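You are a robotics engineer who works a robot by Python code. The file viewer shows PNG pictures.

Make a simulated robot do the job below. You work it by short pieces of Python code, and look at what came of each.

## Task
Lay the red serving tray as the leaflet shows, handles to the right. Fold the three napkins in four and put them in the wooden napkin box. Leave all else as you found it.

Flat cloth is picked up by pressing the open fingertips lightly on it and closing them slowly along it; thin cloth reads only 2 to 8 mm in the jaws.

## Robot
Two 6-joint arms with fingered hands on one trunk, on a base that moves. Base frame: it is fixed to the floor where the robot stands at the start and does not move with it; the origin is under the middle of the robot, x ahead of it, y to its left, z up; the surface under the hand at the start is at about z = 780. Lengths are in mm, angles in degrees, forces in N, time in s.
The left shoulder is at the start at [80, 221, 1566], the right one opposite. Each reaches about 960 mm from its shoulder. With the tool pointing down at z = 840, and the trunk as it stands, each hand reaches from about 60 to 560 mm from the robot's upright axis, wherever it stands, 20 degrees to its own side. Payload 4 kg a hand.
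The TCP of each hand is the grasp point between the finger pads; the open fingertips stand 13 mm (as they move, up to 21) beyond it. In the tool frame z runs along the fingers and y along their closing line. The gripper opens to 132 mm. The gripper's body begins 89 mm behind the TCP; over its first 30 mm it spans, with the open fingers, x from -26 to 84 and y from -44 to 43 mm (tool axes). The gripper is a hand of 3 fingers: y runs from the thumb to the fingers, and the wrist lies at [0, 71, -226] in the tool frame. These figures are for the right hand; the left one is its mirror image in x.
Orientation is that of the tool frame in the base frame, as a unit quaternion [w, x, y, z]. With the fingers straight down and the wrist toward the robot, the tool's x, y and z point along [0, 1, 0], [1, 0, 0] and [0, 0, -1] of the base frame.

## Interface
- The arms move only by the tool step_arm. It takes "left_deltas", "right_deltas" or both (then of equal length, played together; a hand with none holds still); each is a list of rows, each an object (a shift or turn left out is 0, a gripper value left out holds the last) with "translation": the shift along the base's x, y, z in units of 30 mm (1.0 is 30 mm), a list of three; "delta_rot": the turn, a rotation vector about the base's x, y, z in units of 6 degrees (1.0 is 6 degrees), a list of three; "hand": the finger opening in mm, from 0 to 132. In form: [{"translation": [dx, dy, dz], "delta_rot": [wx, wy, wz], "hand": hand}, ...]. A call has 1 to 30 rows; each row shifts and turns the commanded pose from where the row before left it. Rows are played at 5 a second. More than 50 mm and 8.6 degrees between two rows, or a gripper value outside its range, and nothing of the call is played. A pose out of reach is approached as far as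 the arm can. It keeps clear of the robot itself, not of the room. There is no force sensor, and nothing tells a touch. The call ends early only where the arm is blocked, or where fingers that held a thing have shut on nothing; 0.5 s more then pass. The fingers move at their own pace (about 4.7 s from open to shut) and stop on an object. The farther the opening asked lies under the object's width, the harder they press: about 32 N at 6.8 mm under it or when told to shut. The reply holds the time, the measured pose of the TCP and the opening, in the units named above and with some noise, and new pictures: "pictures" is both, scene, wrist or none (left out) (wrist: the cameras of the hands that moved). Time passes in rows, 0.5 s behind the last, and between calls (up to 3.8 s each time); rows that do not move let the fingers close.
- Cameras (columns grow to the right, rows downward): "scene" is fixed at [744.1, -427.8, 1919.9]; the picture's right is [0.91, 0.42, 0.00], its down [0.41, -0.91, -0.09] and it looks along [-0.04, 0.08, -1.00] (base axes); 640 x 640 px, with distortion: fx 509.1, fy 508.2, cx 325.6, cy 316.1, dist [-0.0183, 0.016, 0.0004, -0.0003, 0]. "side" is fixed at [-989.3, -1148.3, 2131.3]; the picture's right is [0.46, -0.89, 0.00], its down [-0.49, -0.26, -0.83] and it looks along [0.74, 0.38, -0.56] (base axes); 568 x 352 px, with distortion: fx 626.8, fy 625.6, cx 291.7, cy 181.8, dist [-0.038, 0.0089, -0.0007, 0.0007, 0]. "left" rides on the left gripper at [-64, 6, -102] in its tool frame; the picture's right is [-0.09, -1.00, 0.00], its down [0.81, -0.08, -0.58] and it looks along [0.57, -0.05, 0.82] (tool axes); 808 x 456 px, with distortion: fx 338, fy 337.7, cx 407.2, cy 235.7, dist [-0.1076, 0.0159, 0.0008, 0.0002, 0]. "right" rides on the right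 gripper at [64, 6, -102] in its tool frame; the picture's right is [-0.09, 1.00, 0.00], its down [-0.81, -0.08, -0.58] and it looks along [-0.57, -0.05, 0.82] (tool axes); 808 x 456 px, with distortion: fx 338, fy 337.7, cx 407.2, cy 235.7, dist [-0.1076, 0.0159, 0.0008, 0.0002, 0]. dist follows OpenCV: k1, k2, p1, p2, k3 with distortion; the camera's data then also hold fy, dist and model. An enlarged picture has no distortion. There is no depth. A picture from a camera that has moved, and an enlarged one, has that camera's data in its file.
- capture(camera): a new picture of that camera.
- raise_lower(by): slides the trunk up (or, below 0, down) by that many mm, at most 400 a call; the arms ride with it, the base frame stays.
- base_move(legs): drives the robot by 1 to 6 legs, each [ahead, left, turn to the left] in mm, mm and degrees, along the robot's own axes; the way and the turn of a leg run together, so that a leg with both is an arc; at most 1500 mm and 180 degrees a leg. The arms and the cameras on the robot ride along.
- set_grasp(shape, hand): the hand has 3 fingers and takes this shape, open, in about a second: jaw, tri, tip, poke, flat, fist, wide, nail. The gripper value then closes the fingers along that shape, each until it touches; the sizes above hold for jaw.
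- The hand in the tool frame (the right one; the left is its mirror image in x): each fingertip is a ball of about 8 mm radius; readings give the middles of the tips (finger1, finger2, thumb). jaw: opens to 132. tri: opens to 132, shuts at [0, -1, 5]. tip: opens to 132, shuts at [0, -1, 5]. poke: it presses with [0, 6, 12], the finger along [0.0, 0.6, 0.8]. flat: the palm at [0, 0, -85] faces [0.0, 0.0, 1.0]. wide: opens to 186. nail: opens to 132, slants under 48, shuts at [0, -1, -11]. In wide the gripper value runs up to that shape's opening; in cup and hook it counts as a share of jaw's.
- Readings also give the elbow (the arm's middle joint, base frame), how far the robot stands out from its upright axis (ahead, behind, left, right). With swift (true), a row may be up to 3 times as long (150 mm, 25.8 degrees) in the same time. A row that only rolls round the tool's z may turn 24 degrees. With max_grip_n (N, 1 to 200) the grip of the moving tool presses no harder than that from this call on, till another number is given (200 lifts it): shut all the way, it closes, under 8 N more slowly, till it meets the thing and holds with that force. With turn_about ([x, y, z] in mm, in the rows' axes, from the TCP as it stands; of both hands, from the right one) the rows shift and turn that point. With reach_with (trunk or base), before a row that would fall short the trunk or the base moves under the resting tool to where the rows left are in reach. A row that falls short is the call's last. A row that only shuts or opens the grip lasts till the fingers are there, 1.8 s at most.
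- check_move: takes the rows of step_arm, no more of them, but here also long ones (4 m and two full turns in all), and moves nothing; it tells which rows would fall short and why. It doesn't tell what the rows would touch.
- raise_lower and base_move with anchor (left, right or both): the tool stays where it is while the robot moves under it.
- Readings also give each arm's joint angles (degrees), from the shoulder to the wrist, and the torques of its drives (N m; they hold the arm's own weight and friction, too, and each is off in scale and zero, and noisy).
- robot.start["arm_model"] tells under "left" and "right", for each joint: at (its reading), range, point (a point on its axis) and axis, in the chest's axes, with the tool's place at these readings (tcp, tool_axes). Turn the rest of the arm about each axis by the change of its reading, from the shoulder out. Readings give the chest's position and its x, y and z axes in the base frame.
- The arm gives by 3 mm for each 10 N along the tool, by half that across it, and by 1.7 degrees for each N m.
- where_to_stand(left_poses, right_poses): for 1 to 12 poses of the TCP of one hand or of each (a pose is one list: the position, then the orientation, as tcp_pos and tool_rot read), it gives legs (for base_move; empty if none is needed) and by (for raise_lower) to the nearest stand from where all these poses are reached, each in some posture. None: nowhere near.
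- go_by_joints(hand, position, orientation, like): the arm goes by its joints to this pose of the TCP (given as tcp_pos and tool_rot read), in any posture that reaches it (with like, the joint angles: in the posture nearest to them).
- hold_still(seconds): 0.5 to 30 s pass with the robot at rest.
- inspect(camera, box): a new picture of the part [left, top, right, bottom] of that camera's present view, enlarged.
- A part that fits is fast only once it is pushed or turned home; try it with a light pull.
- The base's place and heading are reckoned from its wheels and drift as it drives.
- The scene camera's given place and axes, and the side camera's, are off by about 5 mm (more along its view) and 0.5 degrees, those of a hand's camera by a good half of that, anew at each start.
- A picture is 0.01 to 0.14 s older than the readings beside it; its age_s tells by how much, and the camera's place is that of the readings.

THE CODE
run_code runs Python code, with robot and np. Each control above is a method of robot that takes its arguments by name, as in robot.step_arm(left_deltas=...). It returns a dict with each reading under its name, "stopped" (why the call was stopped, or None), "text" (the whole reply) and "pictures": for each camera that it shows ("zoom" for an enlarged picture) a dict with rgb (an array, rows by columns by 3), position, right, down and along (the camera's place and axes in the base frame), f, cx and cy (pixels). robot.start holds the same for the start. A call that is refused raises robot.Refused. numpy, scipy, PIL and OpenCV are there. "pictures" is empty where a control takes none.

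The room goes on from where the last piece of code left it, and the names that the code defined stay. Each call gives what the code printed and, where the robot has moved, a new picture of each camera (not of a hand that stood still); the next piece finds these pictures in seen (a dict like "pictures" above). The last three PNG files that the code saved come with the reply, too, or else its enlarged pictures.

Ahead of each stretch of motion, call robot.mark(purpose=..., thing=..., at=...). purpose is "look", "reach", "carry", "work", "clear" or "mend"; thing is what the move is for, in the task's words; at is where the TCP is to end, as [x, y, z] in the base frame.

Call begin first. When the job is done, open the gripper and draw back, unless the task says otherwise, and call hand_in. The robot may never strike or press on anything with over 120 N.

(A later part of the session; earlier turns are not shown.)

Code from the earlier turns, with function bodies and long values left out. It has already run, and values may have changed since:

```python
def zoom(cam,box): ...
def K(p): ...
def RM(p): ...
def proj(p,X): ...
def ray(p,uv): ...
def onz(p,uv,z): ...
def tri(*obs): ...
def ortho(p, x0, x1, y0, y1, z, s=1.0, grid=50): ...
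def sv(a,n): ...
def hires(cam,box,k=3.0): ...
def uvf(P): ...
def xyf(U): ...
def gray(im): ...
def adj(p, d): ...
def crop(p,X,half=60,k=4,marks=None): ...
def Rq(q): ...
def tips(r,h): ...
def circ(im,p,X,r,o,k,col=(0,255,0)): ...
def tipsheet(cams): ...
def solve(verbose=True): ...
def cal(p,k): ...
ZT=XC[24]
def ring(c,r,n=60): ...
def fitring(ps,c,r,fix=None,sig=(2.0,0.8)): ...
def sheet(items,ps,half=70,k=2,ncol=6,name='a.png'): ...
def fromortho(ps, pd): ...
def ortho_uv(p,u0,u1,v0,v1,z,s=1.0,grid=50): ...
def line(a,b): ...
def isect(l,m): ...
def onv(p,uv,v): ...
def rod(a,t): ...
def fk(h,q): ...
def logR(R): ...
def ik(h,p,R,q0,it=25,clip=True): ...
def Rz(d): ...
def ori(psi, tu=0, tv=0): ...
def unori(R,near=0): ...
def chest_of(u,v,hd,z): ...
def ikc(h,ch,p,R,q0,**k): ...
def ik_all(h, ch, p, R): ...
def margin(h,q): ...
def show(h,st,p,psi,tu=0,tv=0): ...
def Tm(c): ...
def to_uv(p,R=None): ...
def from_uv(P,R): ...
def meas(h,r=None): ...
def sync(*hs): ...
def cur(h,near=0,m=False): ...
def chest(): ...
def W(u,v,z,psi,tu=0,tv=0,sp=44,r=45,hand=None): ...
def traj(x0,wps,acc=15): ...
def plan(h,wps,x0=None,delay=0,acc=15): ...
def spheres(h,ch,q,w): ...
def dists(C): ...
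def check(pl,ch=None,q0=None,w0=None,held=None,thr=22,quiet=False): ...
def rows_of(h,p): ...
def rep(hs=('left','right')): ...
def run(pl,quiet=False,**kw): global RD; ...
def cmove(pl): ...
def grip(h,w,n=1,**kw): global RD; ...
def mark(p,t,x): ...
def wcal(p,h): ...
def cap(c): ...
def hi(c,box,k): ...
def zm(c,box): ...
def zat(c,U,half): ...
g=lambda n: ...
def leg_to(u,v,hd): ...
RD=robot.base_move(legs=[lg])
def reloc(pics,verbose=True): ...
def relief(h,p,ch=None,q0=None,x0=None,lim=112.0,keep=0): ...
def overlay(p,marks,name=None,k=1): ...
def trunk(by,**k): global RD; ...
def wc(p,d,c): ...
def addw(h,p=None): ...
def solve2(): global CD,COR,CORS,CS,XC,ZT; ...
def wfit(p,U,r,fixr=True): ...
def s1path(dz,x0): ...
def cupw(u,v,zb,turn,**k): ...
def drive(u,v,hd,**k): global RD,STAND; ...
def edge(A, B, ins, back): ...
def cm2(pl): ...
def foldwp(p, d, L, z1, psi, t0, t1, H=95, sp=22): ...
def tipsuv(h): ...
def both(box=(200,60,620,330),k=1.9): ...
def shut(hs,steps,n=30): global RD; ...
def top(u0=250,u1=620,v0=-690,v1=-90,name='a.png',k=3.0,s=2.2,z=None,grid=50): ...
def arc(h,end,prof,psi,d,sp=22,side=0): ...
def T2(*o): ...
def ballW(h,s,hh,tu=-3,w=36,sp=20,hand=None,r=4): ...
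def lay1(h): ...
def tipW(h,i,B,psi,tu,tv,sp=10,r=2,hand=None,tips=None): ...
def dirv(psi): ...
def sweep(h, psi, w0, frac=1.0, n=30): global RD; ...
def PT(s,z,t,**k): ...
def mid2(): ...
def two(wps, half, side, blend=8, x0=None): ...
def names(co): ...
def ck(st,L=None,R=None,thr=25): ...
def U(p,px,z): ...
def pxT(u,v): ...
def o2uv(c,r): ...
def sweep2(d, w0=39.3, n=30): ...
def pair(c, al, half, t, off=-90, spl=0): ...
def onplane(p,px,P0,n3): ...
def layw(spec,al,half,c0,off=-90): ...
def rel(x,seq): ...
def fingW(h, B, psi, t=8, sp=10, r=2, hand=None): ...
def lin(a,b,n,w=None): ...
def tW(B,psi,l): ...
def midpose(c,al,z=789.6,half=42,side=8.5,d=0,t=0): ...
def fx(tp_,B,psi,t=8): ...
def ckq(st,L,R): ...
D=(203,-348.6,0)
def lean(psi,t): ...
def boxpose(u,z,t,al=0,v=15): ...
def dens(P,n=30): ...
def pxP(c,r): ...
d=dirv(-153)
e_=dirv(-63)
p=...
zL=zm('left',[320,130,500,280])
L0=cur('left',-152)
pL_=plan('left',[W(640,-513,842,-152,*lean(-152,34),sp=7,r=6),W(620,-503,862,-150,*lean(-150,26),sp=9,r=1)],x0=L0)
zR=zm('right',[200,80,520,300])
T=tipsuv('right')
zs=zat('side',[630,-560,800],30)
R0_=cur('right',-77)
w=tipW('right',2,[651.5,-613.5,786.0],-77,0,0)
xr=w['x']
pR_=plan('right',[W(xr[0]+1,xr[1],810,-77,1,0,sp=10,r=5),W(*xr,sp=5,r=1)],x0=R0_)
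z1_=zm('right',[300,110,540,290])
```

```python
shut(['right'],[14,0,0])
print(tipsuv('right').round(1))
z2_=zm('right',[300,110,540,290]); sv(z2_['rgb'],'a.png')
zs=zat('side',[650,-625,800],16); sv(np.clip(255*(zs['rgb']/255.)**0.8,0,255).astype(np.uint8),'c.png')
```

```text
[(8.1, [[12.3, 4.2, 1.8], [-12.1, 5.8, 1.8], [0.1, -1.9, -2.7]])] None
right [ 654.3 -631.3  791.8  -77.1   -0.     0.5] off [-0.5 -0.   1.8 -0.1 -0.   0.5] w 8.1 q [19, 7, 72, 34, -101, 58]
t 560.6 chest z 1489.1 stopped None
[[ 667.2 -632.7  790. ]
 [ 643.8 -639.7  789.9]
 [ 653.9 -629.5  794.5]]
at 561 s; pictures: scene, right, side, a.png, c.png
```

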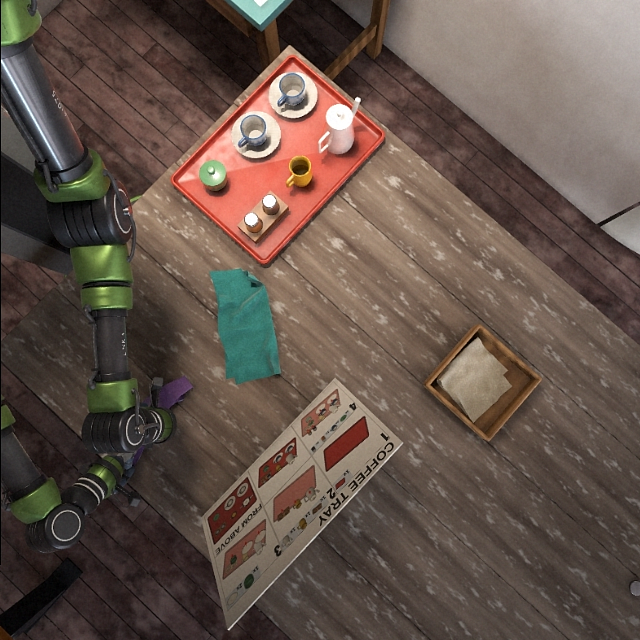

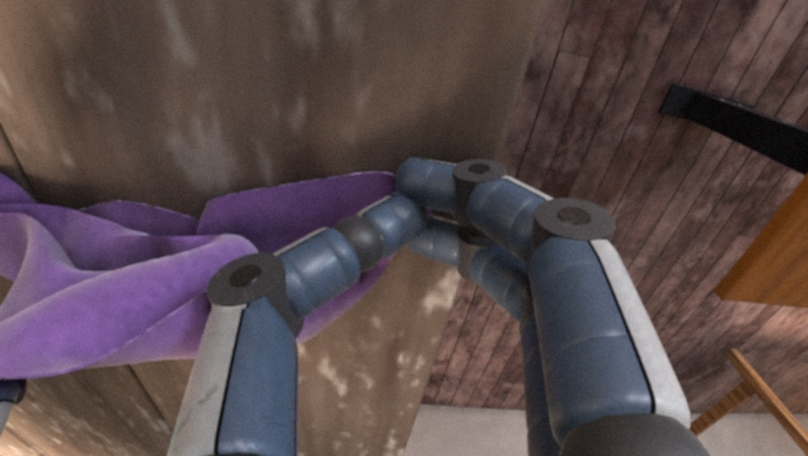

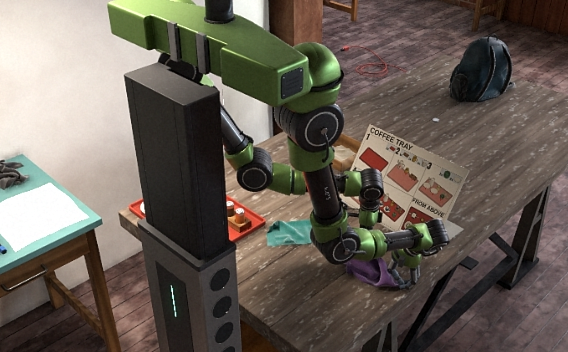

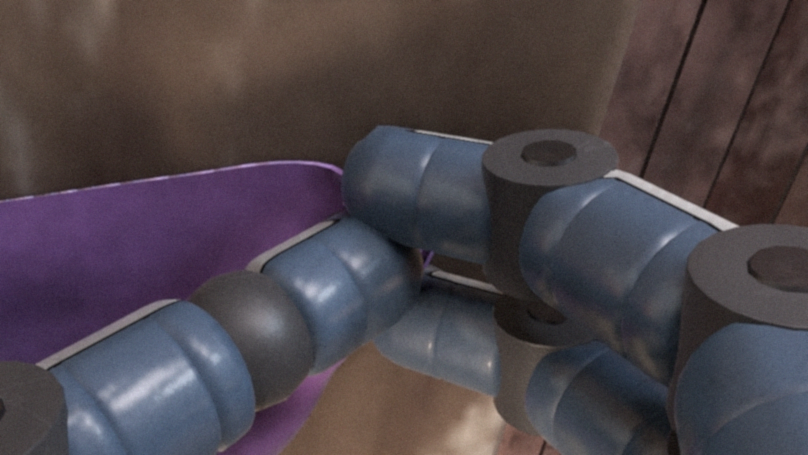

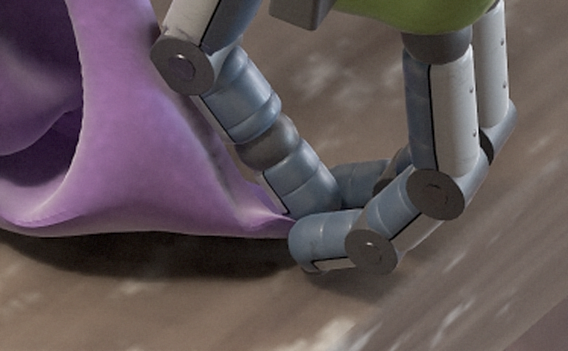

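```python
L0=cur('left',-150); R0_=cur('right',-77)
pR_=plan('right',[W(R0_[0],R0_[1],812,-77,0,0,sp=6,r=4),W(652,-622,858,-95,2,0,sp=11,r=2)],x0=R0_)
pL_=plan('left',[W(600,-490,885,-148,*lean(-148,14),sp=7,r=2)],x0=L0)
pl={'left':pL_,'right':pR_}; check(pl); print(len(pL_),len(pR_))
mark('work','purple napkin',pR_[-1][0][:3])
run(pl)
print(RD['left_fingertips'],RD['right_fingertips'])
both(box=(200,60,620,330),k=1.9)
```

```text
left rows 10 ik err 0.0 margin 26 @9 [-50, 16, 77, -26, -89, -99] max step 2 end [-50, 16, 77, -26, -89, -99]
right rows 14 ik err 0.0 margin 12 @3 [19, 7, 75, 34, -103, 60] max step 2 end [19, 0, 91, 40, -98, 79]
  near: {'r:table': (0, 'tip', 0)} arms (44, 'tip', 'fing', 0)
10 14
left [ 599.2 -490.   884.6 -147.9  -12.    -7.3] off [-0.8 -0.  -0.4  0.1 -0.1  0.2] w 0.0 q [-50, 16, 78, -26, -90, -98]
right [ 651.9 -622.4  858.8  -94.8    1.8    0.3] off [-0.1 -0.4  0.8  0.2 -0.2  0.3] w 2.8 q [20, 0, 92, 40, -99, 79]
t 563.8 chest z 1489.1 stopped None
[[-12.2, 3.5, 5.6], [11.9, 4.5, 6.3], [-0.2, -4.0, 3.9]] [[11.9, 2.5, 1.5], [-12.2, 4.7, 3.1], [-0.4, -0.4, -2.8]]
at 564 s; pictures: scene, right, left, side, a.png
```

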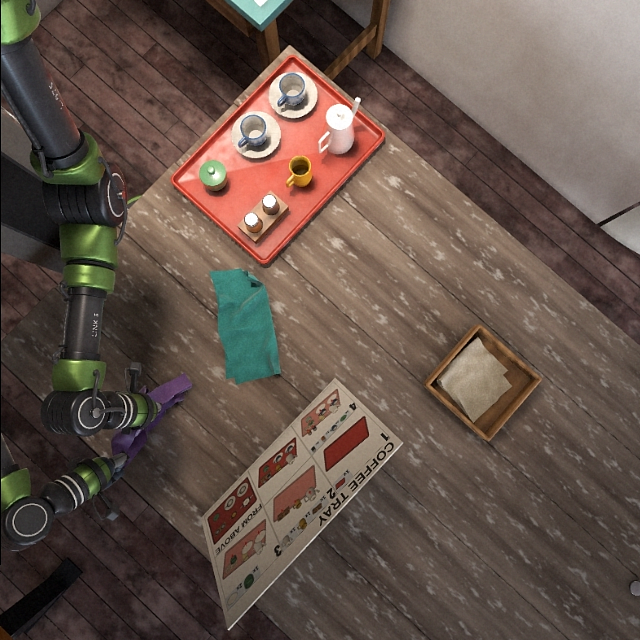

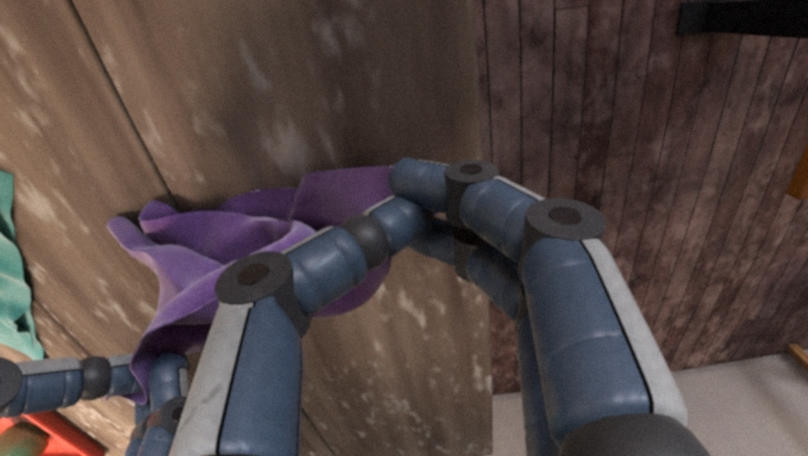

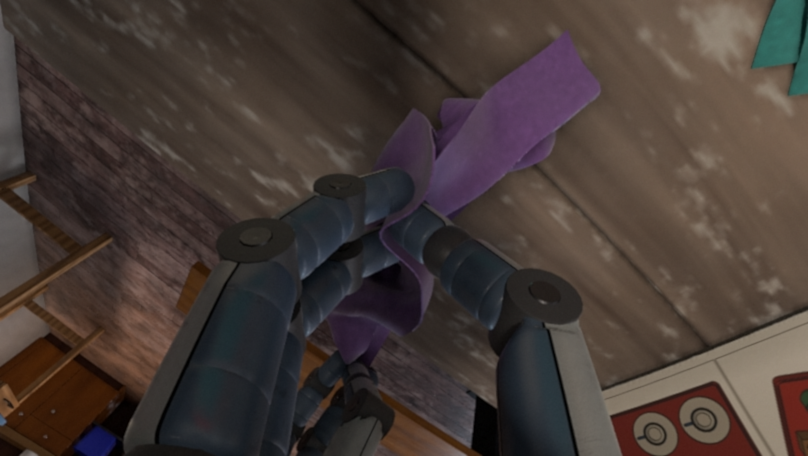

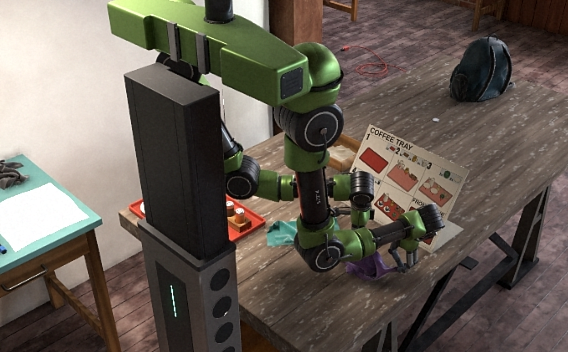

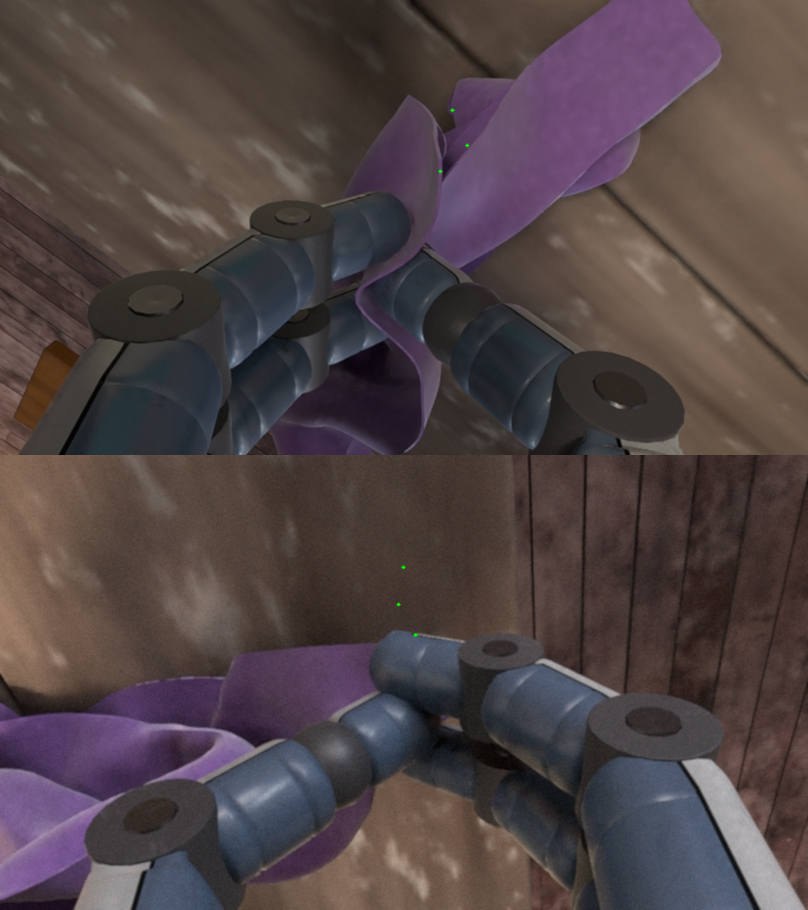

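```python
L0=cur('left',-148); R0_=cur('right',-95)
al=-55; H=np.array([565,-490.]); e_=dirv(al); n_=dirv(al+90)
def pr(s,z,t,half,spl=(0,0),dz=0,H=H,al=al):
    l,r=pair(np.r_[H+dirv(al+90)*s,z],al,half,t); l[4:]+=dirv(al)*spl[0]; r[4:]+=dirv(al)*spl[1]; l[2]-=dz; r[2]+=dz; return l,r
l2,r2=pr(0,1045,6,92,(15,3),dz=6)
pL_=plan('left',[W(555,-450,965,-146,0,-9,sp=12,r=20),W(*l2,sp=11,r=2)],x0=L0)
pR_=plan('right',[W(635,-595,960,-122,0,-2,sp=14,r=20),W(*r2,sp=14,r=2)],x0=R0_)
pl={'left':pL_,'right':pR_}; check(pl); cm2(pl); print(len(pL_),len(pR_))
def gap(pl):
    n=max(len(p) for p in pl.values()); P={h:p+[p[-1]]*(n-len(p)) for h,p in pl.items()}
    return [int(np.linalg.norm(a[0][:3]-b[0][:3])) for a,b in zip(P['left'],P['right'])]
print(gap(pl))
```

```text
left rows 18 ik err 0.0 margin 9 @17 [-59, -5, 127, -36, -106, -97] max step 4 end [-59, -5, 127, -36, -106, -97]
right rows 21 ik err 0.0 margin 15 @20 [3, -6, 132, 18, -96, 148] max step 4 end [3, -6, 132, 18, -96, 148]
  near: {} arms (53, 'wrist', 'fore', 0)
every row is in reach
left fingertips at the last pose, as now bent (base frame): [[364.0, -539.0, 1030.0], [372.0, -561.0, 1037.0], [376.0, -547.0, 1035.0]]
right fingertips at the last pose, as now bent (base frame): [[433.0, -735.0, 1051.0], [422.0, -713.0, 1049.0], [431.0, -722.0, 1054.0]]
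18 21
[146, 150, 153, 156, 160, 163, 167, 170, 174, 177, 179, 182, 184, 186, 188, 191, 193, 192, 188, 185, 184]
at 564 s; pictures: scene, side
```

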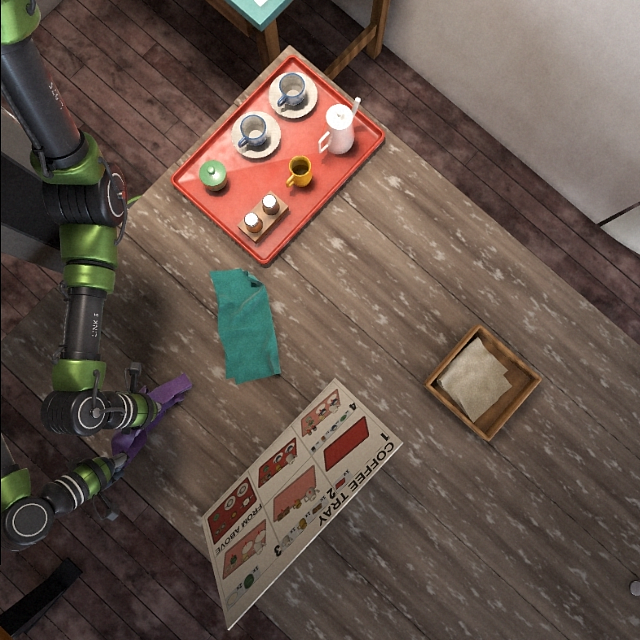

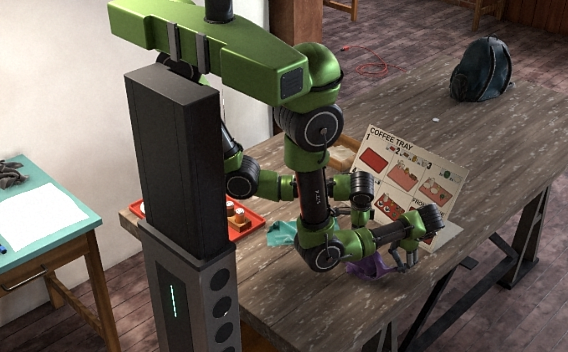

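```python
def same(pl,x0,n=None):
    n=n or max(len(p) for p in pl.values()); out={}
    for h,p in pl.items():
        X=np.array([x0[h]]+[x for x,_ in p]); t=np.linspace(0,1,len(X)); tt=np.linspace(0,1,n+1)[1:]
        out[h]=[(np.array([np.interp(s,t,X[:,k]) for k in range(6)]),p[min(len(p)-1,int(s*len(p)-1e-9))][1]) for s in tt]
    return out
pl=same(pl,{'left':L0,'right':R0_}); print(gap(pl)); check(pl)
mark('work','purple napkin',r2[:3])
run(pl)
print(RD['left_fingertips'],RD['right_fingertips'])
both(box=(180,20,680,356),k=1.6)
zs=zat('side',[565,-490,920],70); sv(np.clip(255*(zs['rgb']/255.)**0.8,0,255).astype(np.uint8),'b.png')
zc=zat('scene',[565,-490,920],80); sv(zc['rgb'],'c.png')
```

```text
[146, 147, 149, 152, 154, 156, 159, 161, 164, 166, 168, 170, 171, 173, 174, 176, 177, 179, 181, 183, 184]
left rows 21 ik err 0.0 margin 9 @20 [-59, -5, 127, -36, -106, -97] max step 3 end [-59, -5, 127, -36, -106, -97]
right rows 21 ik err 0.0 margin 15 @20 [3, -6, 132, 18, -96, 148] max step 4 end [3, -6, 132, 18, -96, 148]
  near: {} arms (53, 'wrist', 'fore', 3)
left [ 512.8 -415.3 1039.9 -144.7    3.6  -15.7] off [ 0.6 -0.7  0.9  0.3 -0.1  0. ] w 0.0 q [-59, -5, 128, -37, -107, -97]
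right [ 617.  -564.4 1052.4 -145.    -3.2   -5.9] off [-0.8  0.9  1.4 -0.   0.  -0. ] w 2.5 q [3, -7, 133, 18, -96, 148]
t 568.4 chest z 1489.1 stopped None
[[-12.1, 4.1, 7.2], [11.9, 4.5, 6.3], [-0.2, -4.0, 3.9]] [[11.9, 2.5, 1.5], [-12.0, 4.4, 3.2], [-0.4, -0.4, -2.8]]
at 569 s; pictures: scene, right, left, side, a.png, b.png, c.png
```

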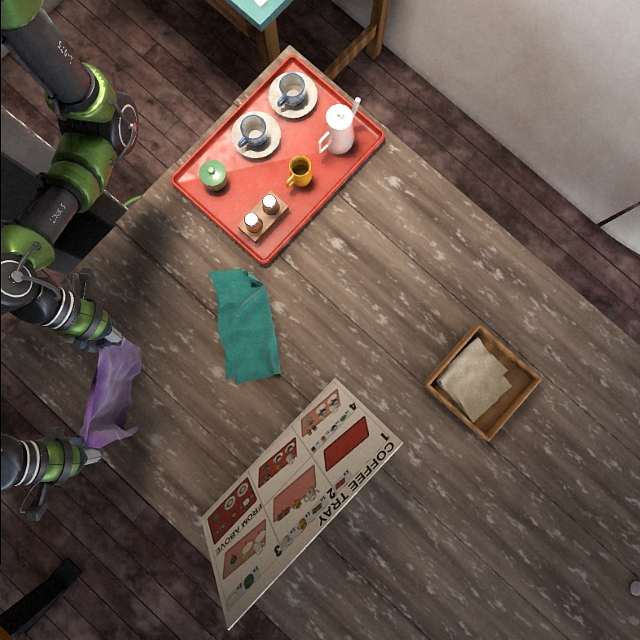

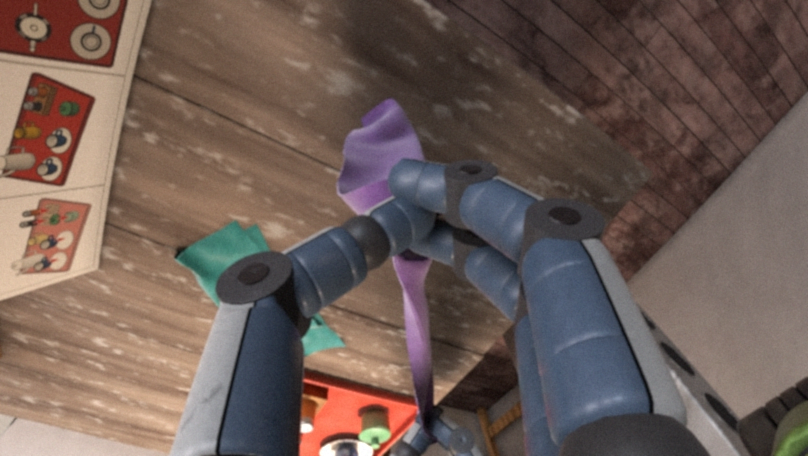

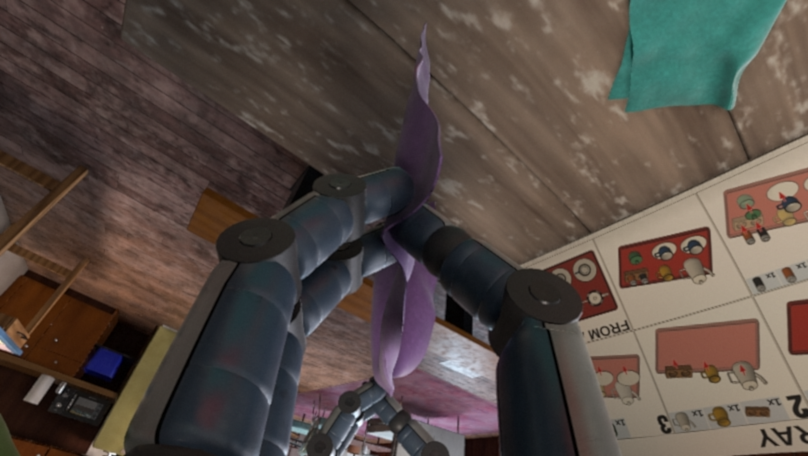

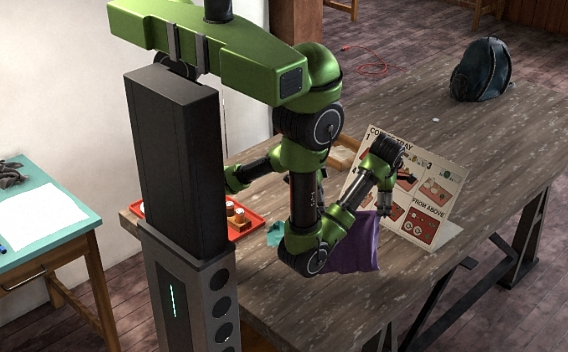

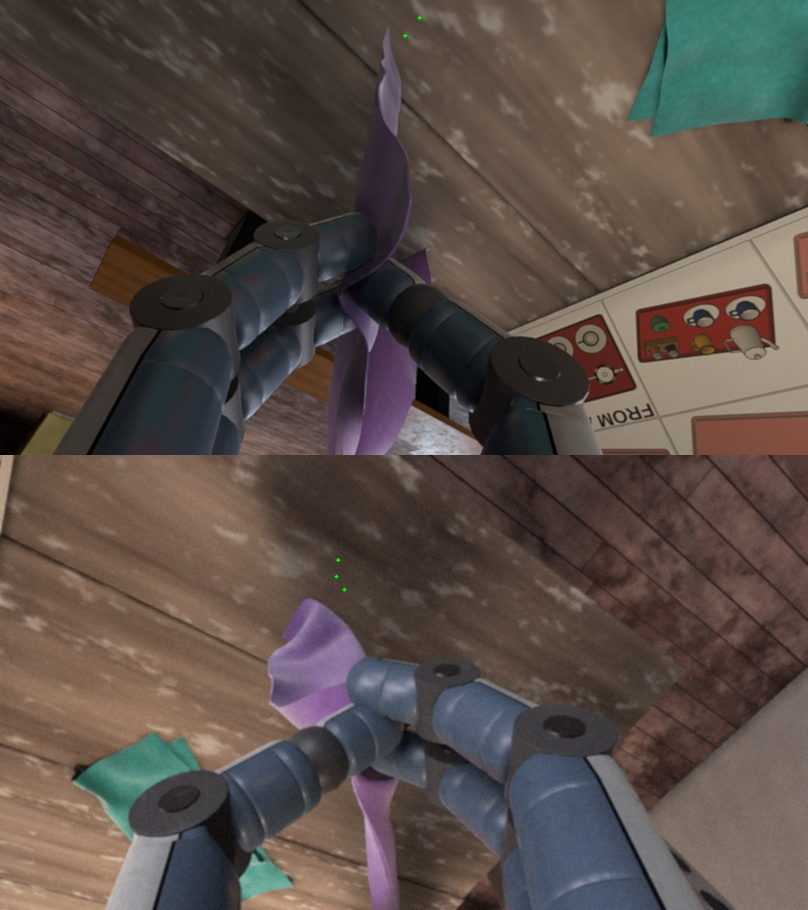

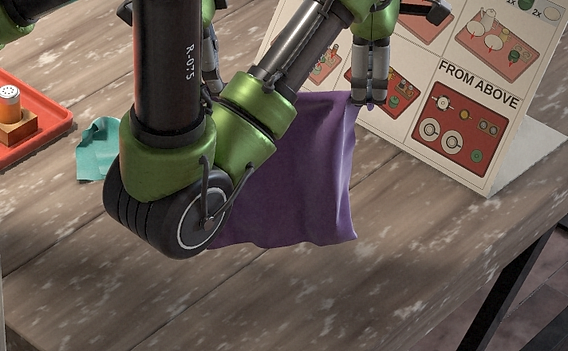

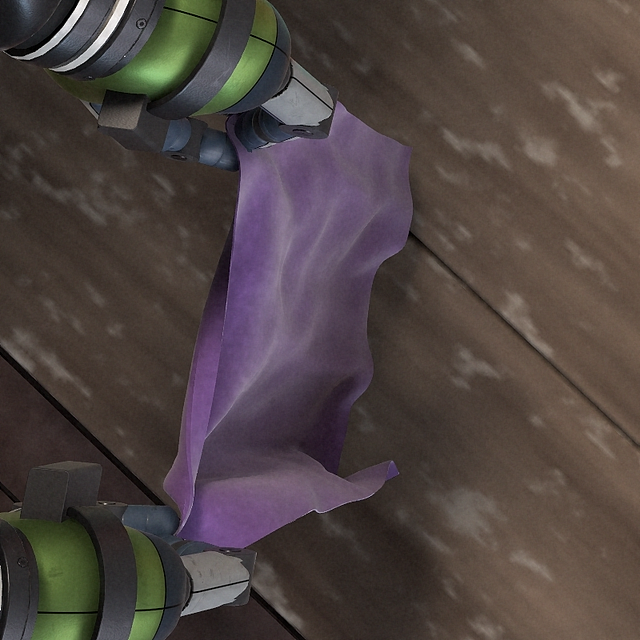

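```python
zR=zm('right',[300,80,460,230]); sv(zR['rgb'],'a.png')
zL=zm('left',[330,10,520,290]); sv(np.clip(255*(zL['rgb']/255.)**0.7,0,255).astype(np.uint8),'b.png')
zs=zat('side',[600,-540,920],40); sv(np.clip(255*(zs['rgb']/255.)**0.7,0,255).astype(np.uint8),'c.png')
```

```text
at 573 s; pictures: a.png, b.png, c.png
```

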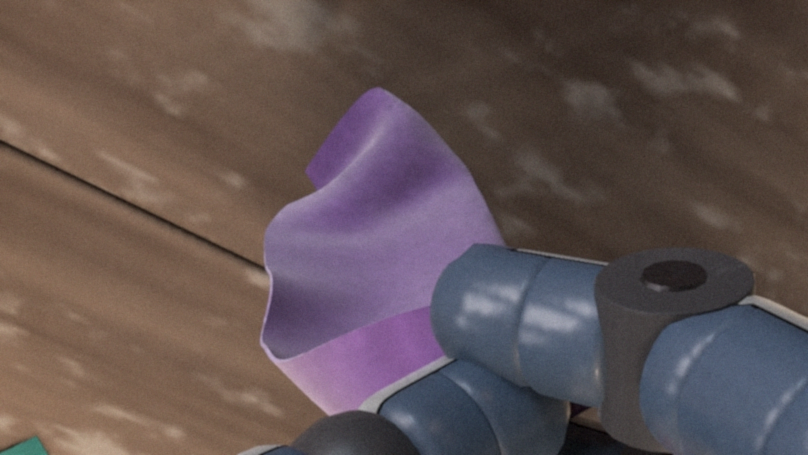

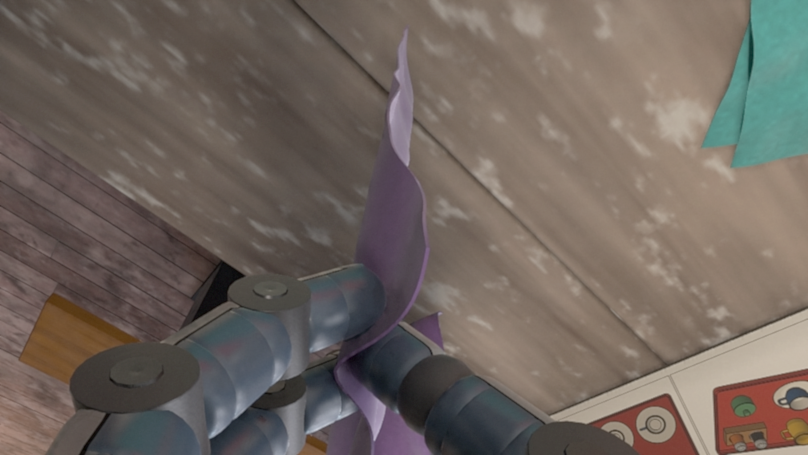

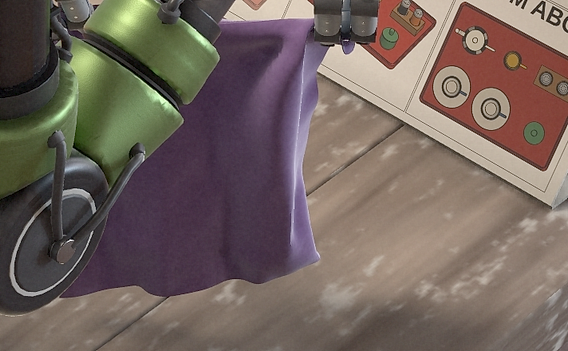

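```python
print('Rcorner',T2((zR,[306,172]),(zc,[399,472])),T2((zL,[439,312]),(zc,[399,472])),T2((zL,[439,312]),(zR,[306,172])))
print('Rbulge',T2((zR,[378,88]),(zs,[319,260])),T2((zR,[378,88]),(zc,[375,495])))
print('Lcorner',T2((zL,[407,28]),(zc,[338,99])))
for b in [(319,260),(262,283),(165,296),(62,297)]: print(b,onplane(zs,b,np.r_[H,900.],np.r_[n_,0]))
print('side upper',T2((zR,[262,345]),(zc,[258,540])),T2((zR,[268,270]),(zc,[315,510])))
```

```text
Rcorner (array([ 634.8, -532.3,  875.9]), [1.0, 1.0]) (array([ 631.9, -533.9,  847.4]), [7.7, 7.7]) (array([ 633.7, -525.2,  847.4]), [0.6, 0.6])
Rbulge (array([ 625.1, -556.8,  841.7]), [0.2, 0.2]) (array([ 626.5, -557.8,  847.8]), [0.9, 0.9])
Lcorner (array([ 491.1, -402.2,  908.4]), [6.0, 6.0])
(319, 260) [ 616.1 -563.   851.1]
(262, 283) [ 594.4 -531.9  824.2]
(165, 296) [ 555.6 -476.6  802.1]
(62, 297) [ 513.4 -416.3  790.3]
side upper (array([ 637.3, -545.8, 1024.1]), [2.0, 2.0]) (array([ 637.6, -538.2,  975.2]), [2.5, 2.5])
at 573 s; pictures: none, as the robot has not moved
```

```python
L0=cur('left',-145); R0_=cur('right',-145)
l2,r2=pr(0,1023,6,91,(15,3),dz=-16)
pl={'left':lin(L0,l2,6),'right':plan('right',[W(*r2,sp=9,r=2)],x0=R0_)}
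pl=same(pl,{'left':L0,'right':R0_}); print(gap(pl)); check(pl)
mark('work','purple napkin',r2[:3])
run(pl)
zR=zm('right',[280,50,480,230]); sv(zR['rgb'],'a.png')
zs=zat('side',[600,-540,900],45); sv(np.clip(255*(zs['rgb']/255.)**0.7,0,255).astype(np.uint8),'b.png')
zc=zat('scene',[565,-490,900],80); sv(zc['rgb'],'c.png')
```

```text
[183, 183, 183, 183, 184, 184]
left rows 6 ik err 0.0 margin 9 @0 [-58, -5, 127, -36, -106, -97] max step 1 end [-58, -5, 127, -36, -106, -97]
right rows 6 ik err 0.0 margin 16 @0 [3, -7, 131, 18, -95, 147] max step 2 end [3, -9, 127, 18, -88, 145]
  near: {} arms (75, 'wrist', 'fore', 0)
left [ 513.3 -416.5 1039.7 -144.8    3.5  -15.6] off [ 0.5 -1.   0.7  0.2 -0.2  0.2] w 0.0 q [-59, -5, 127, -37, -107, -97]
right [ 616.2 -563.3 1009.4 -145.    -3.4   -5.8] off [-1.   1.2  2.4 -0.  -0.2  0.1] w 2.5 q [3, -10, 128, 18, -89, 146]
t 574.1 chest z 1489.1 stopped None
at 575 s; pictures: scene, right, side, a.png, b.png, c.png
```

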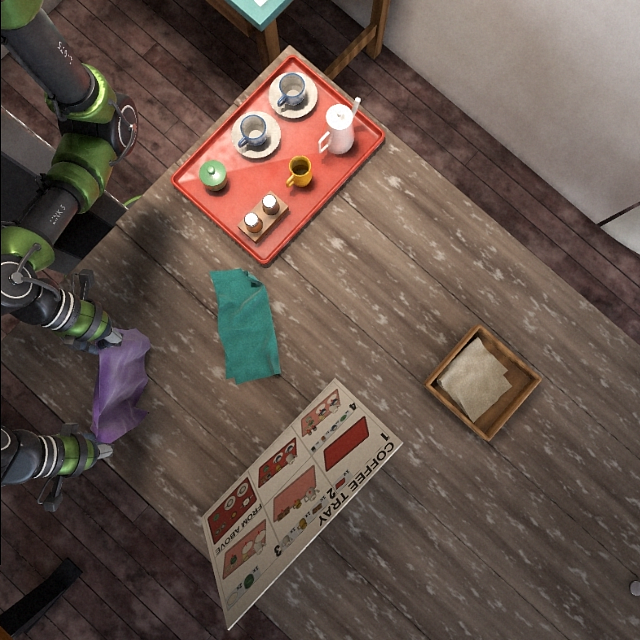

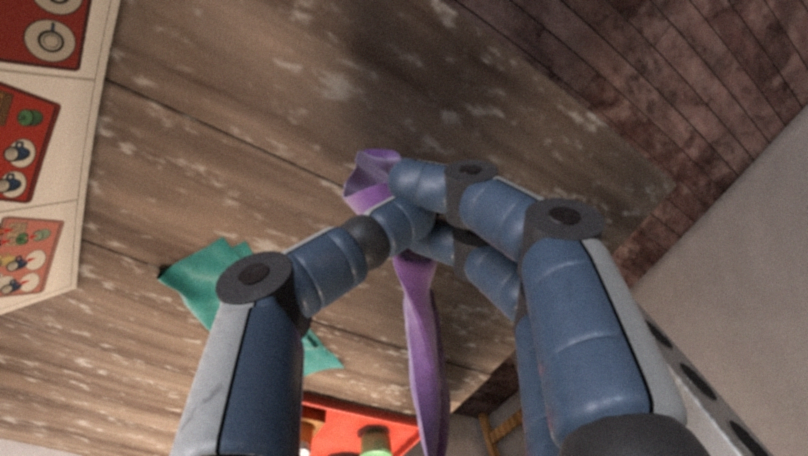

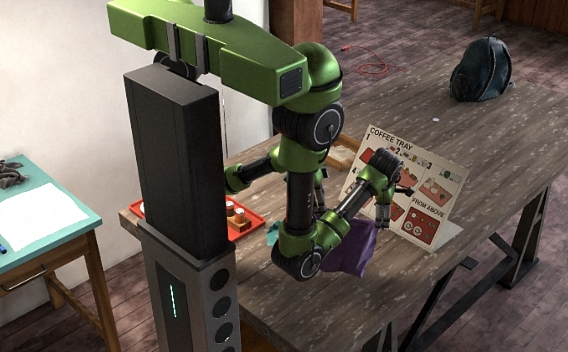

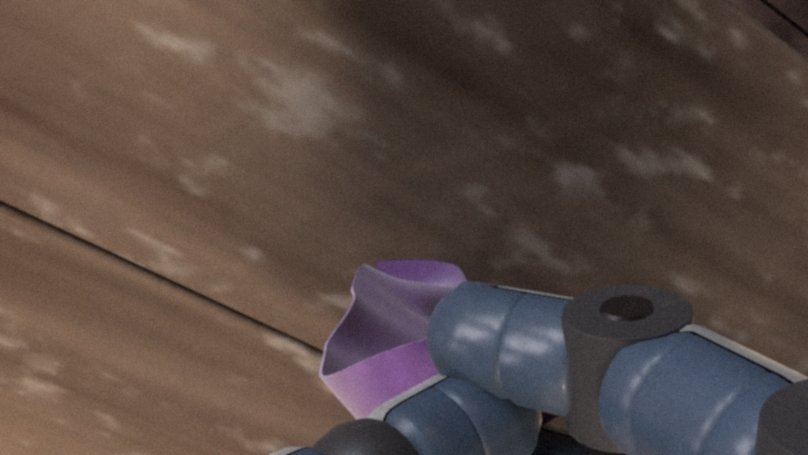

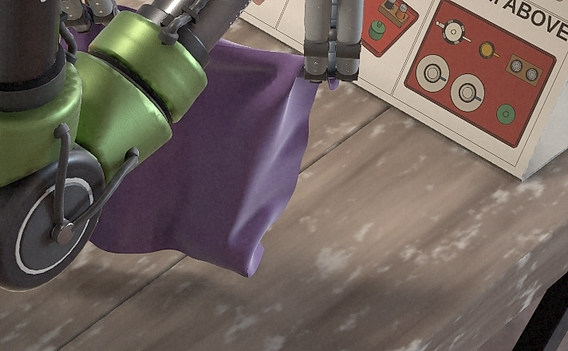

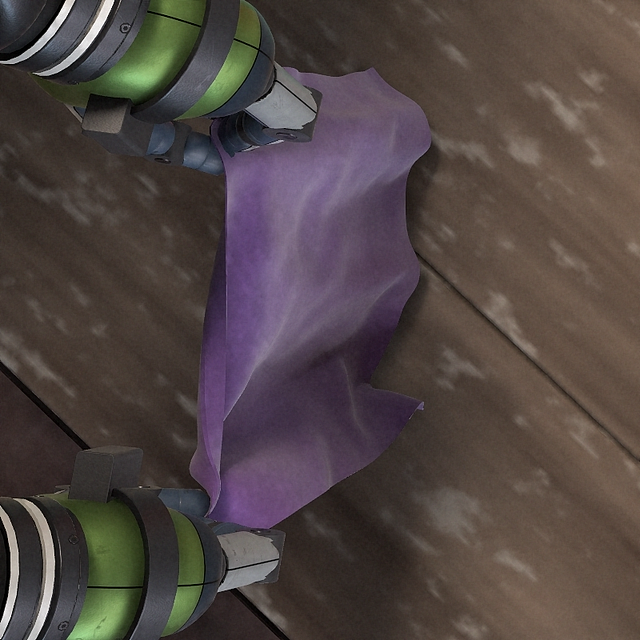

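```python
zL=zm('left',[330,0,520,290]); sv(np.clip(255*(zL['rgb']/255.)**0.7,0,255).astype(np.uint8),'b.png')
eC=dens([(375,68),(400,95),(425,115),(431,145),(410,175),(407,220),(420,270),(405,305),(385,350),(370,380),(395,395),(422,405)],8)
for a in [(90,240),(125,251),(160,250),(200,260),(248,275),(262,245)]:
    best=sorted(((max(T2((zs,a),(zc,b))[1]),i) for i,b in enumerate(eC)))[0]; X,e=T2((zs,a),(zc,eC[best[1]])); print(a,eC[best[1]],X,e,'e,n',((X[:2]-H)@e_).round(),((X[:2]-H)@n_).round())
```

```text
(90, 240) [425.8 152.5] [ 519.2 -413.8  806.3] [0.2, 0.2] e,n -89.0 6.0
(125, 251) [408.1 203.1] [ 530.7 -441.   804.2] [0.4, 0.4] e,n -60.0 0.0
(160, 250) [416.8 257.5] [ 553.7 -459.5  802. ] [0.3, 0.3] e,n -31.0 8.0
(200, 260) [400.  316.2] [ 568.6 -489.1  800.4] [0.3, 0.3] e,n 1.0 3.0
(248, 275) [379.4 385.6] [ 585.2 -525.2  796.4] [0.2, 0.2] e,n 40.0 -4.0
(262, 245) [422. 405.] [ 612.3 -515.7  805. ] [0.9, 0.9] e,n 48.0 24.0
at 575 s; pictures: b.png
```

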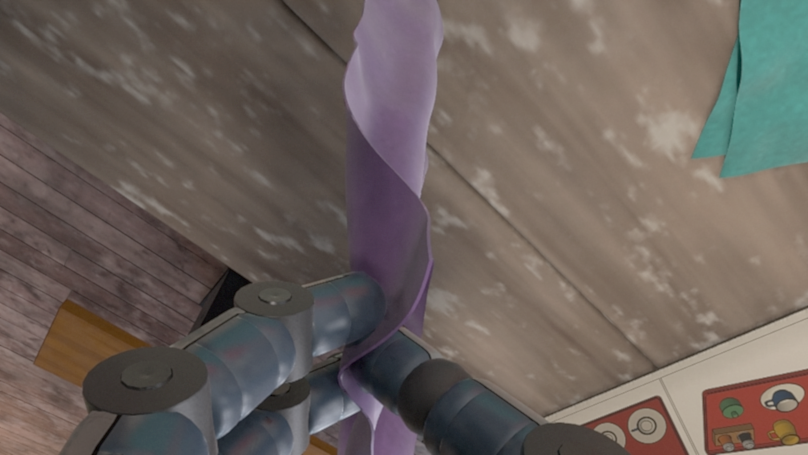

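```python
L0=cur('left',-145); R0_=cur('right',-145)
Hf=np.array([548,-503.])
def prw(n,e,h,t,spl,dz,half=91,yr=0,dn=0):
    l,r=pr(n,782+h,t,half,spl,dz=dz,H=Hf+e_*e); r[3]+=yr; r[:2]+=n_*dn; return l,r
spec=[((-32,30,243,6,(15,3),-9,91,-6),12,8),((-22,24,216,8,(14,2),-9,91,-10),8,8),((10,6,196,10,(12,2),-9,91,-12,3),11,12),((70,0,165,14,(8,1),-8,91,-8,8),12,15),((135,0,143,16,(5,0),-7,91,-2,12),11,10),((132,0,112,8,(4,0),-8,91,0,12),8,2)]
wl=[];wr=[]
for a,sp,r in spec:
    l,r_=prw(*a); wl.append(W(*l,sp=sp,r=r)); wr.append(W(*r_,sp=sp,r=r))
pl=same({'left':plan('left',wl,x0=L0),'right':plan('right',wr,x0=R0_)},{'left':L0,'right':R0_})
print(gap(pl)); check(pl); cm2(pl)
for t,spl in [(-12,(0,0)),(-15,(8,0)),(-20,(10,-3))]:
    print(t,spl,ckq((*D,1489),*prw(12,0,20,t,spl,0,91,0,15)))
```

```text
[184, 184, 184, 183, 183, 183, 182, 182, 182, 182, 182, 182, 182, 182, 182, 182, 182, 182, 182, 182, 182, 182, 182, 182, 182, 182, 182, 182, 183, 183, 183]
left rows 31 ik err 0.0 margin 6 @4 [-66, 0, 121, -38, -109, -91] max step 2 end [-40, -1, 101, -30, -87, -106]
right rows 31 ik err 0.0 margin 14 @18 [-6, -1, 107, 7, -81, 158] max step 3 end [-7, 5, 91, 16, -68, 150]
  near: {} arms (52, 'wrist', 'fore', 30)
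every row is in reach
left fingertips at the last pose, as now bent (base frame): [[469.0, -505.0, 895.0], [477.0, -528.0, 898.0], [481.0, -514.0, 898.0]]
right fingertips at the last pose, as now bent (base frame): [[549.0, -695.0, 886.0], [539.0, -673.0, 885.0], [547.0, -683.0, 889.0]]
-12 (0, 0) L[-71, 3, 75, -49, -94, -71] m20 R[14, -17, 94, 51, -50, 107] m49 {'l:table': (5, 'tip', 0), 'r:table': (5, 'tip', 0)} arms (-4, 'wrist', 'fore', 0)
-15 (8, 0) L[-73, -1, 77, -54, -92, -63] m22 R[16, -18, 94, 56, -50, 102] m48 {'l:table': (3, 'tip', 0), 'r:table': (5, 'tip', 0)} arms (10, 'wrist', 'fore', 0)
-20 (10, -3) L[-76, 0, 74, -58, -94, -58] m20 R[20, -17, 91, 64, -54, 95] m48 {'l:table': (2, 'tip', 0), 'r:table': (3, 'tip', 0)} arms (11, 'wrist', 'fore', 0)
at 575 s; pictures: scene, side
```

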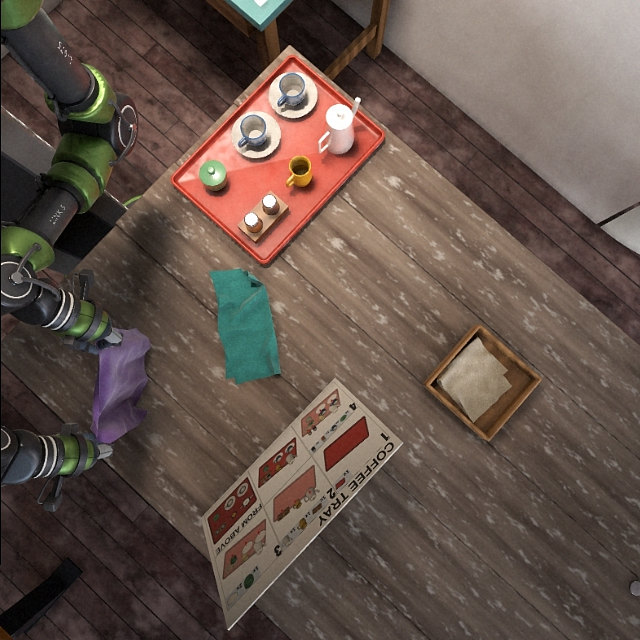

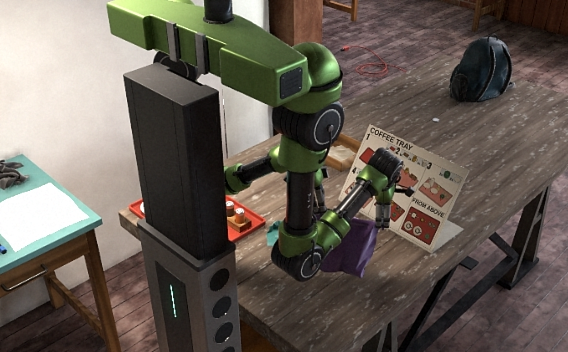

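```python
spec=[((-32,30,243,6,(15,3),-9,91,-6),12,8),((-22,24,216,8,(14,2),-9,91,-10),8,8),((10,4,196,10,(12,2),-9,91,-12,-2),11,12),((70,0,168,14,(8,1),-8,91,-8,-4),12,2)]
def mk(spec,L0,R0_):
    wl=[];wr=[]
    for a,sp,r in spec:
        l,r_=prw(*a); wl.append(W(*l,sp=sp,r=r)); wr.append(W(*r_,sp=sp,r=r))
    return same({'left':plan('left',wl,x0=L0),'right':plan('right',wr,x0=R0_)},{'left':L0,'right':R0_})
pl=mk(spec,L0,R0_); check(pl)
mark('work','purple napkin',pl['right'][-1][0][:3])
run(pl)
zR=zm('right',[280,30,640,300]); sv(zR['rgb'],'a.png')
zs=zat('side',[590,-500,850],50); sv(np.clip(255*(zs['rgb']/255.)**0.7,0,255).astype(np.uint8),'b.png')
zc=zat('scene',[580,-480,850],85); sv(zc['rgb'],'c.png')
```

```text
left rows 19 ik err 0.0 margin 6 @4 [-66, 0, 121, -39, -109, -91] max step 2 end [-45, -4, 113, -24, -97, -103]
right rows 19 ik err 0.0 margin 15 @18 [-5, -2, 109, 7, -82, 157] max step 2 end [-5, -2, 109, 7, -82, 157]
  near: {} arms (52, 'wrist', 'fore', 7)
left [ 552.5 -388.8  958.6 -144.7   -6.8  -14.4] off [-0.6 -0.5  0.6  0.3  0.1  0.2] w 0.0 q [-45, -4, 114, -25, -97, -103]
right [ 653.2 -538.5  944.  -153.3  -10.8   -8.7] off [-1.1  1.1  2.  -0.3  0.1  0.1] w 2.5 q [-5, -3, 111, 7, -82, 158]
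t 579.0 chest z 1489.1 stopped None
at 579 s; pictures: scene, right, left, side, a.png, b.png, c.png
```

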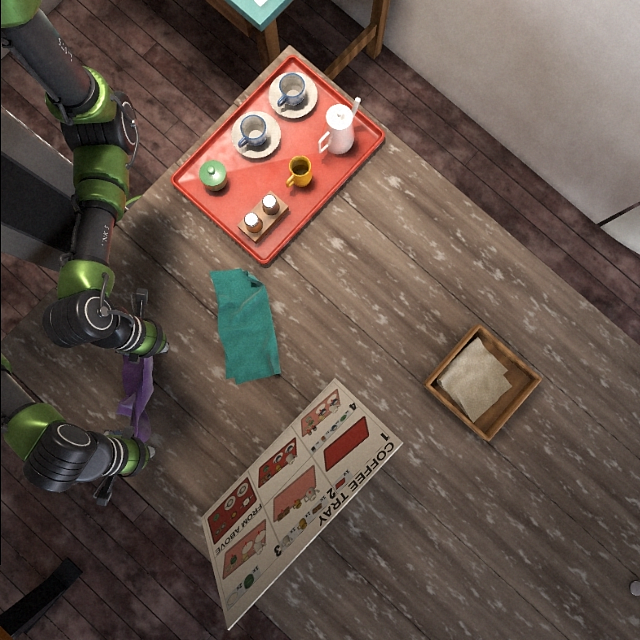

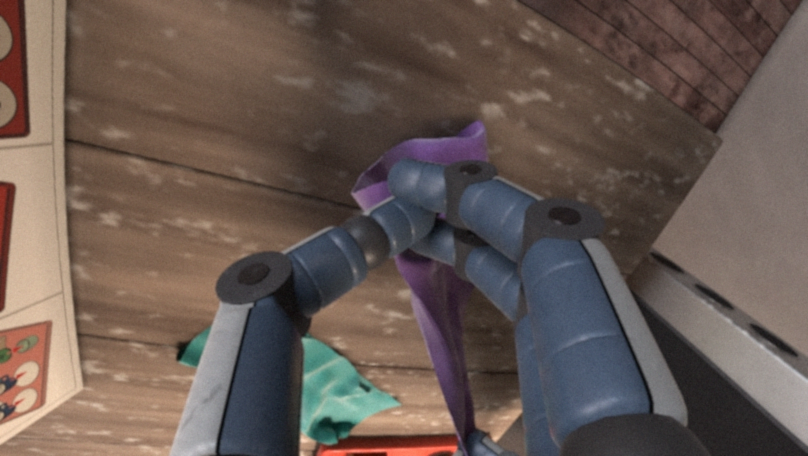

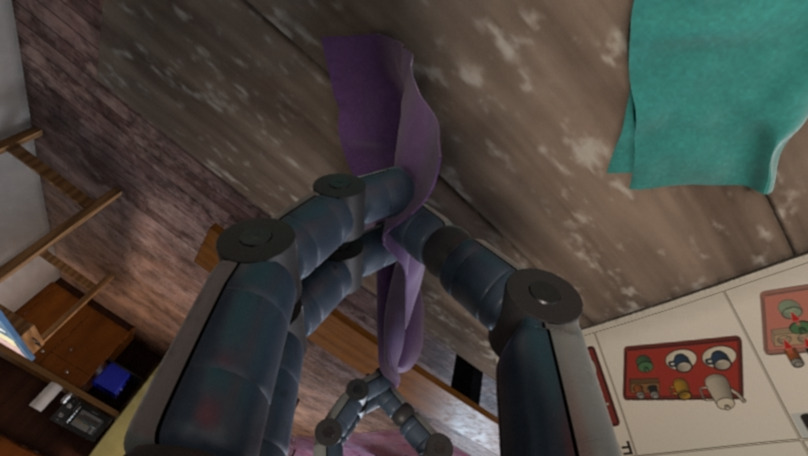

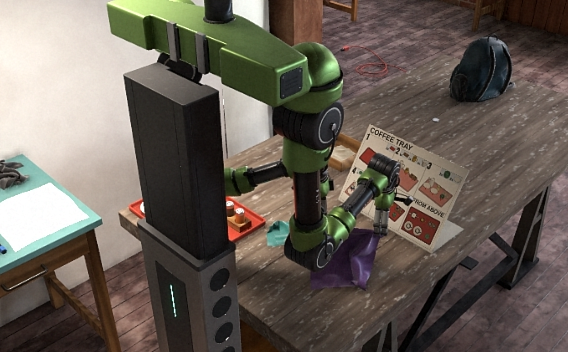

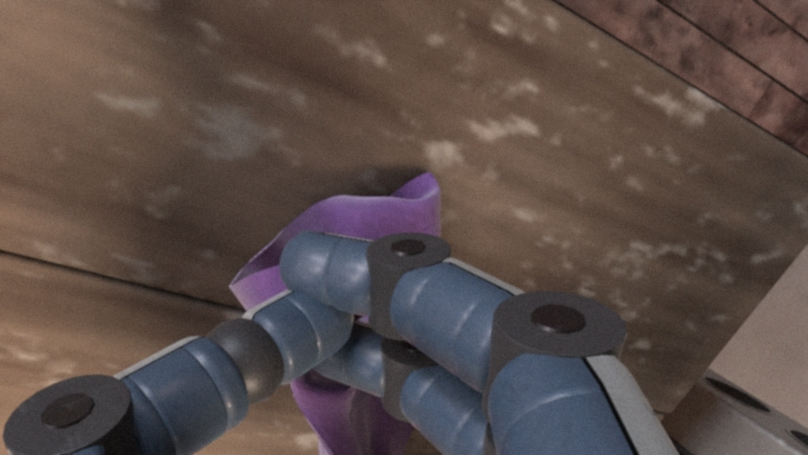

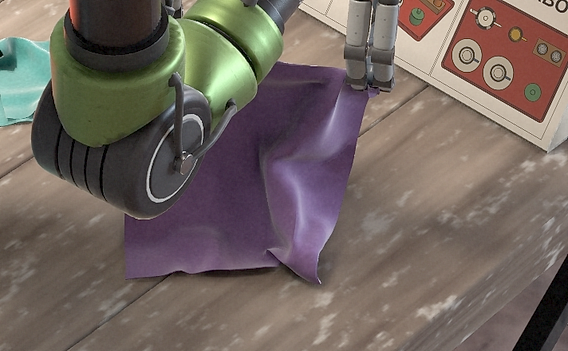

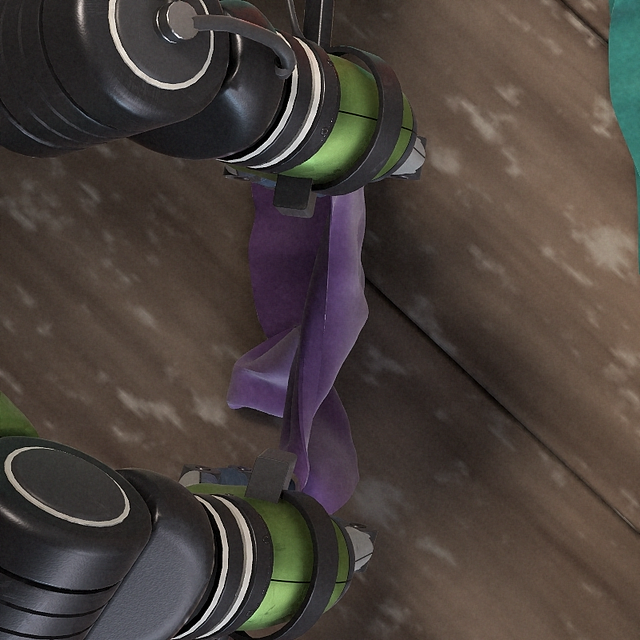

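```python
def en(X): X=np.array(X); return np.round([(X[:2]-Hf)@e_,(X[:2]-Hf)@n_,X[2]]).tolist()
print('Lc',en(U(zs,[126,278],783)),'edge',en(U(zs,[200,273],783)),en(U(zs,[277,265],783)))
for a,b in [((320,284),(228,405)),((320,284),(280,417)),((268,252),(232,367)),((277,265),(265,338)),((318,255),(228,405))]:
    X,e=T2((zs,a),(zc,b)); print(a,b,en(X),e)
for a,b in [((320,284),(430,172)),((318,255),(410,198)),((268,252),(441,230))]:
    X,e=T2((zs,a),(zR,b)); print('R',a,b,en(X),e)
print(en(cur('left',-145)[:3]),en(cur('right',-145)[:3]))
zs1=zat('side',[600,-530,820],20); sv(np.clip(255*(zs1['rgb']/255.)**0.7,0,255).astype(np.uint8),'a.png')
zc1=zat('scene',[600,-520,830],40); sv(np.clip(255*(zc1['rgb']/255.)**0.7,0,255).astype(np.uint8),'b.png')
```

```text
Lc [-108.0, -45.0, 783.0] edge [-45.0, -28.0, 783.0] [21.0, -7.0, 783.0]
(320, 284) (228, 405) [60.0, -30.0, 788.0] [0.4, 0.4]
(320, 284) (280, 417) [63.0, -6.0, 766.0] [2.8, 2.8]
(268, 252) (232, 367) [24.0, -22.0, 813.0] [10.8, 10.8]
(277, 265) (265, 338) [20.0, -14.0, 789.0] [1.5, 1.5]
(318, 255) (228, 405) [56.0, -20.0, 812.0] [0.0, 0.0]
R (320, 284) (430, 172) [60.0, -32.0, 790.0] [0.5, 0.5]
R (318, 255) (410, 198) [56.0, -13.0, 806.0] [0.5, 0.5]
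R (268, 252) (441, 230) [23.0, -25.0, 808.0] [10.7, 10.7]
[-91.0, 70.0, 958.0] [91.0, 66.0, 942.0]
at 580 s; pictures: a.png, b.png
```

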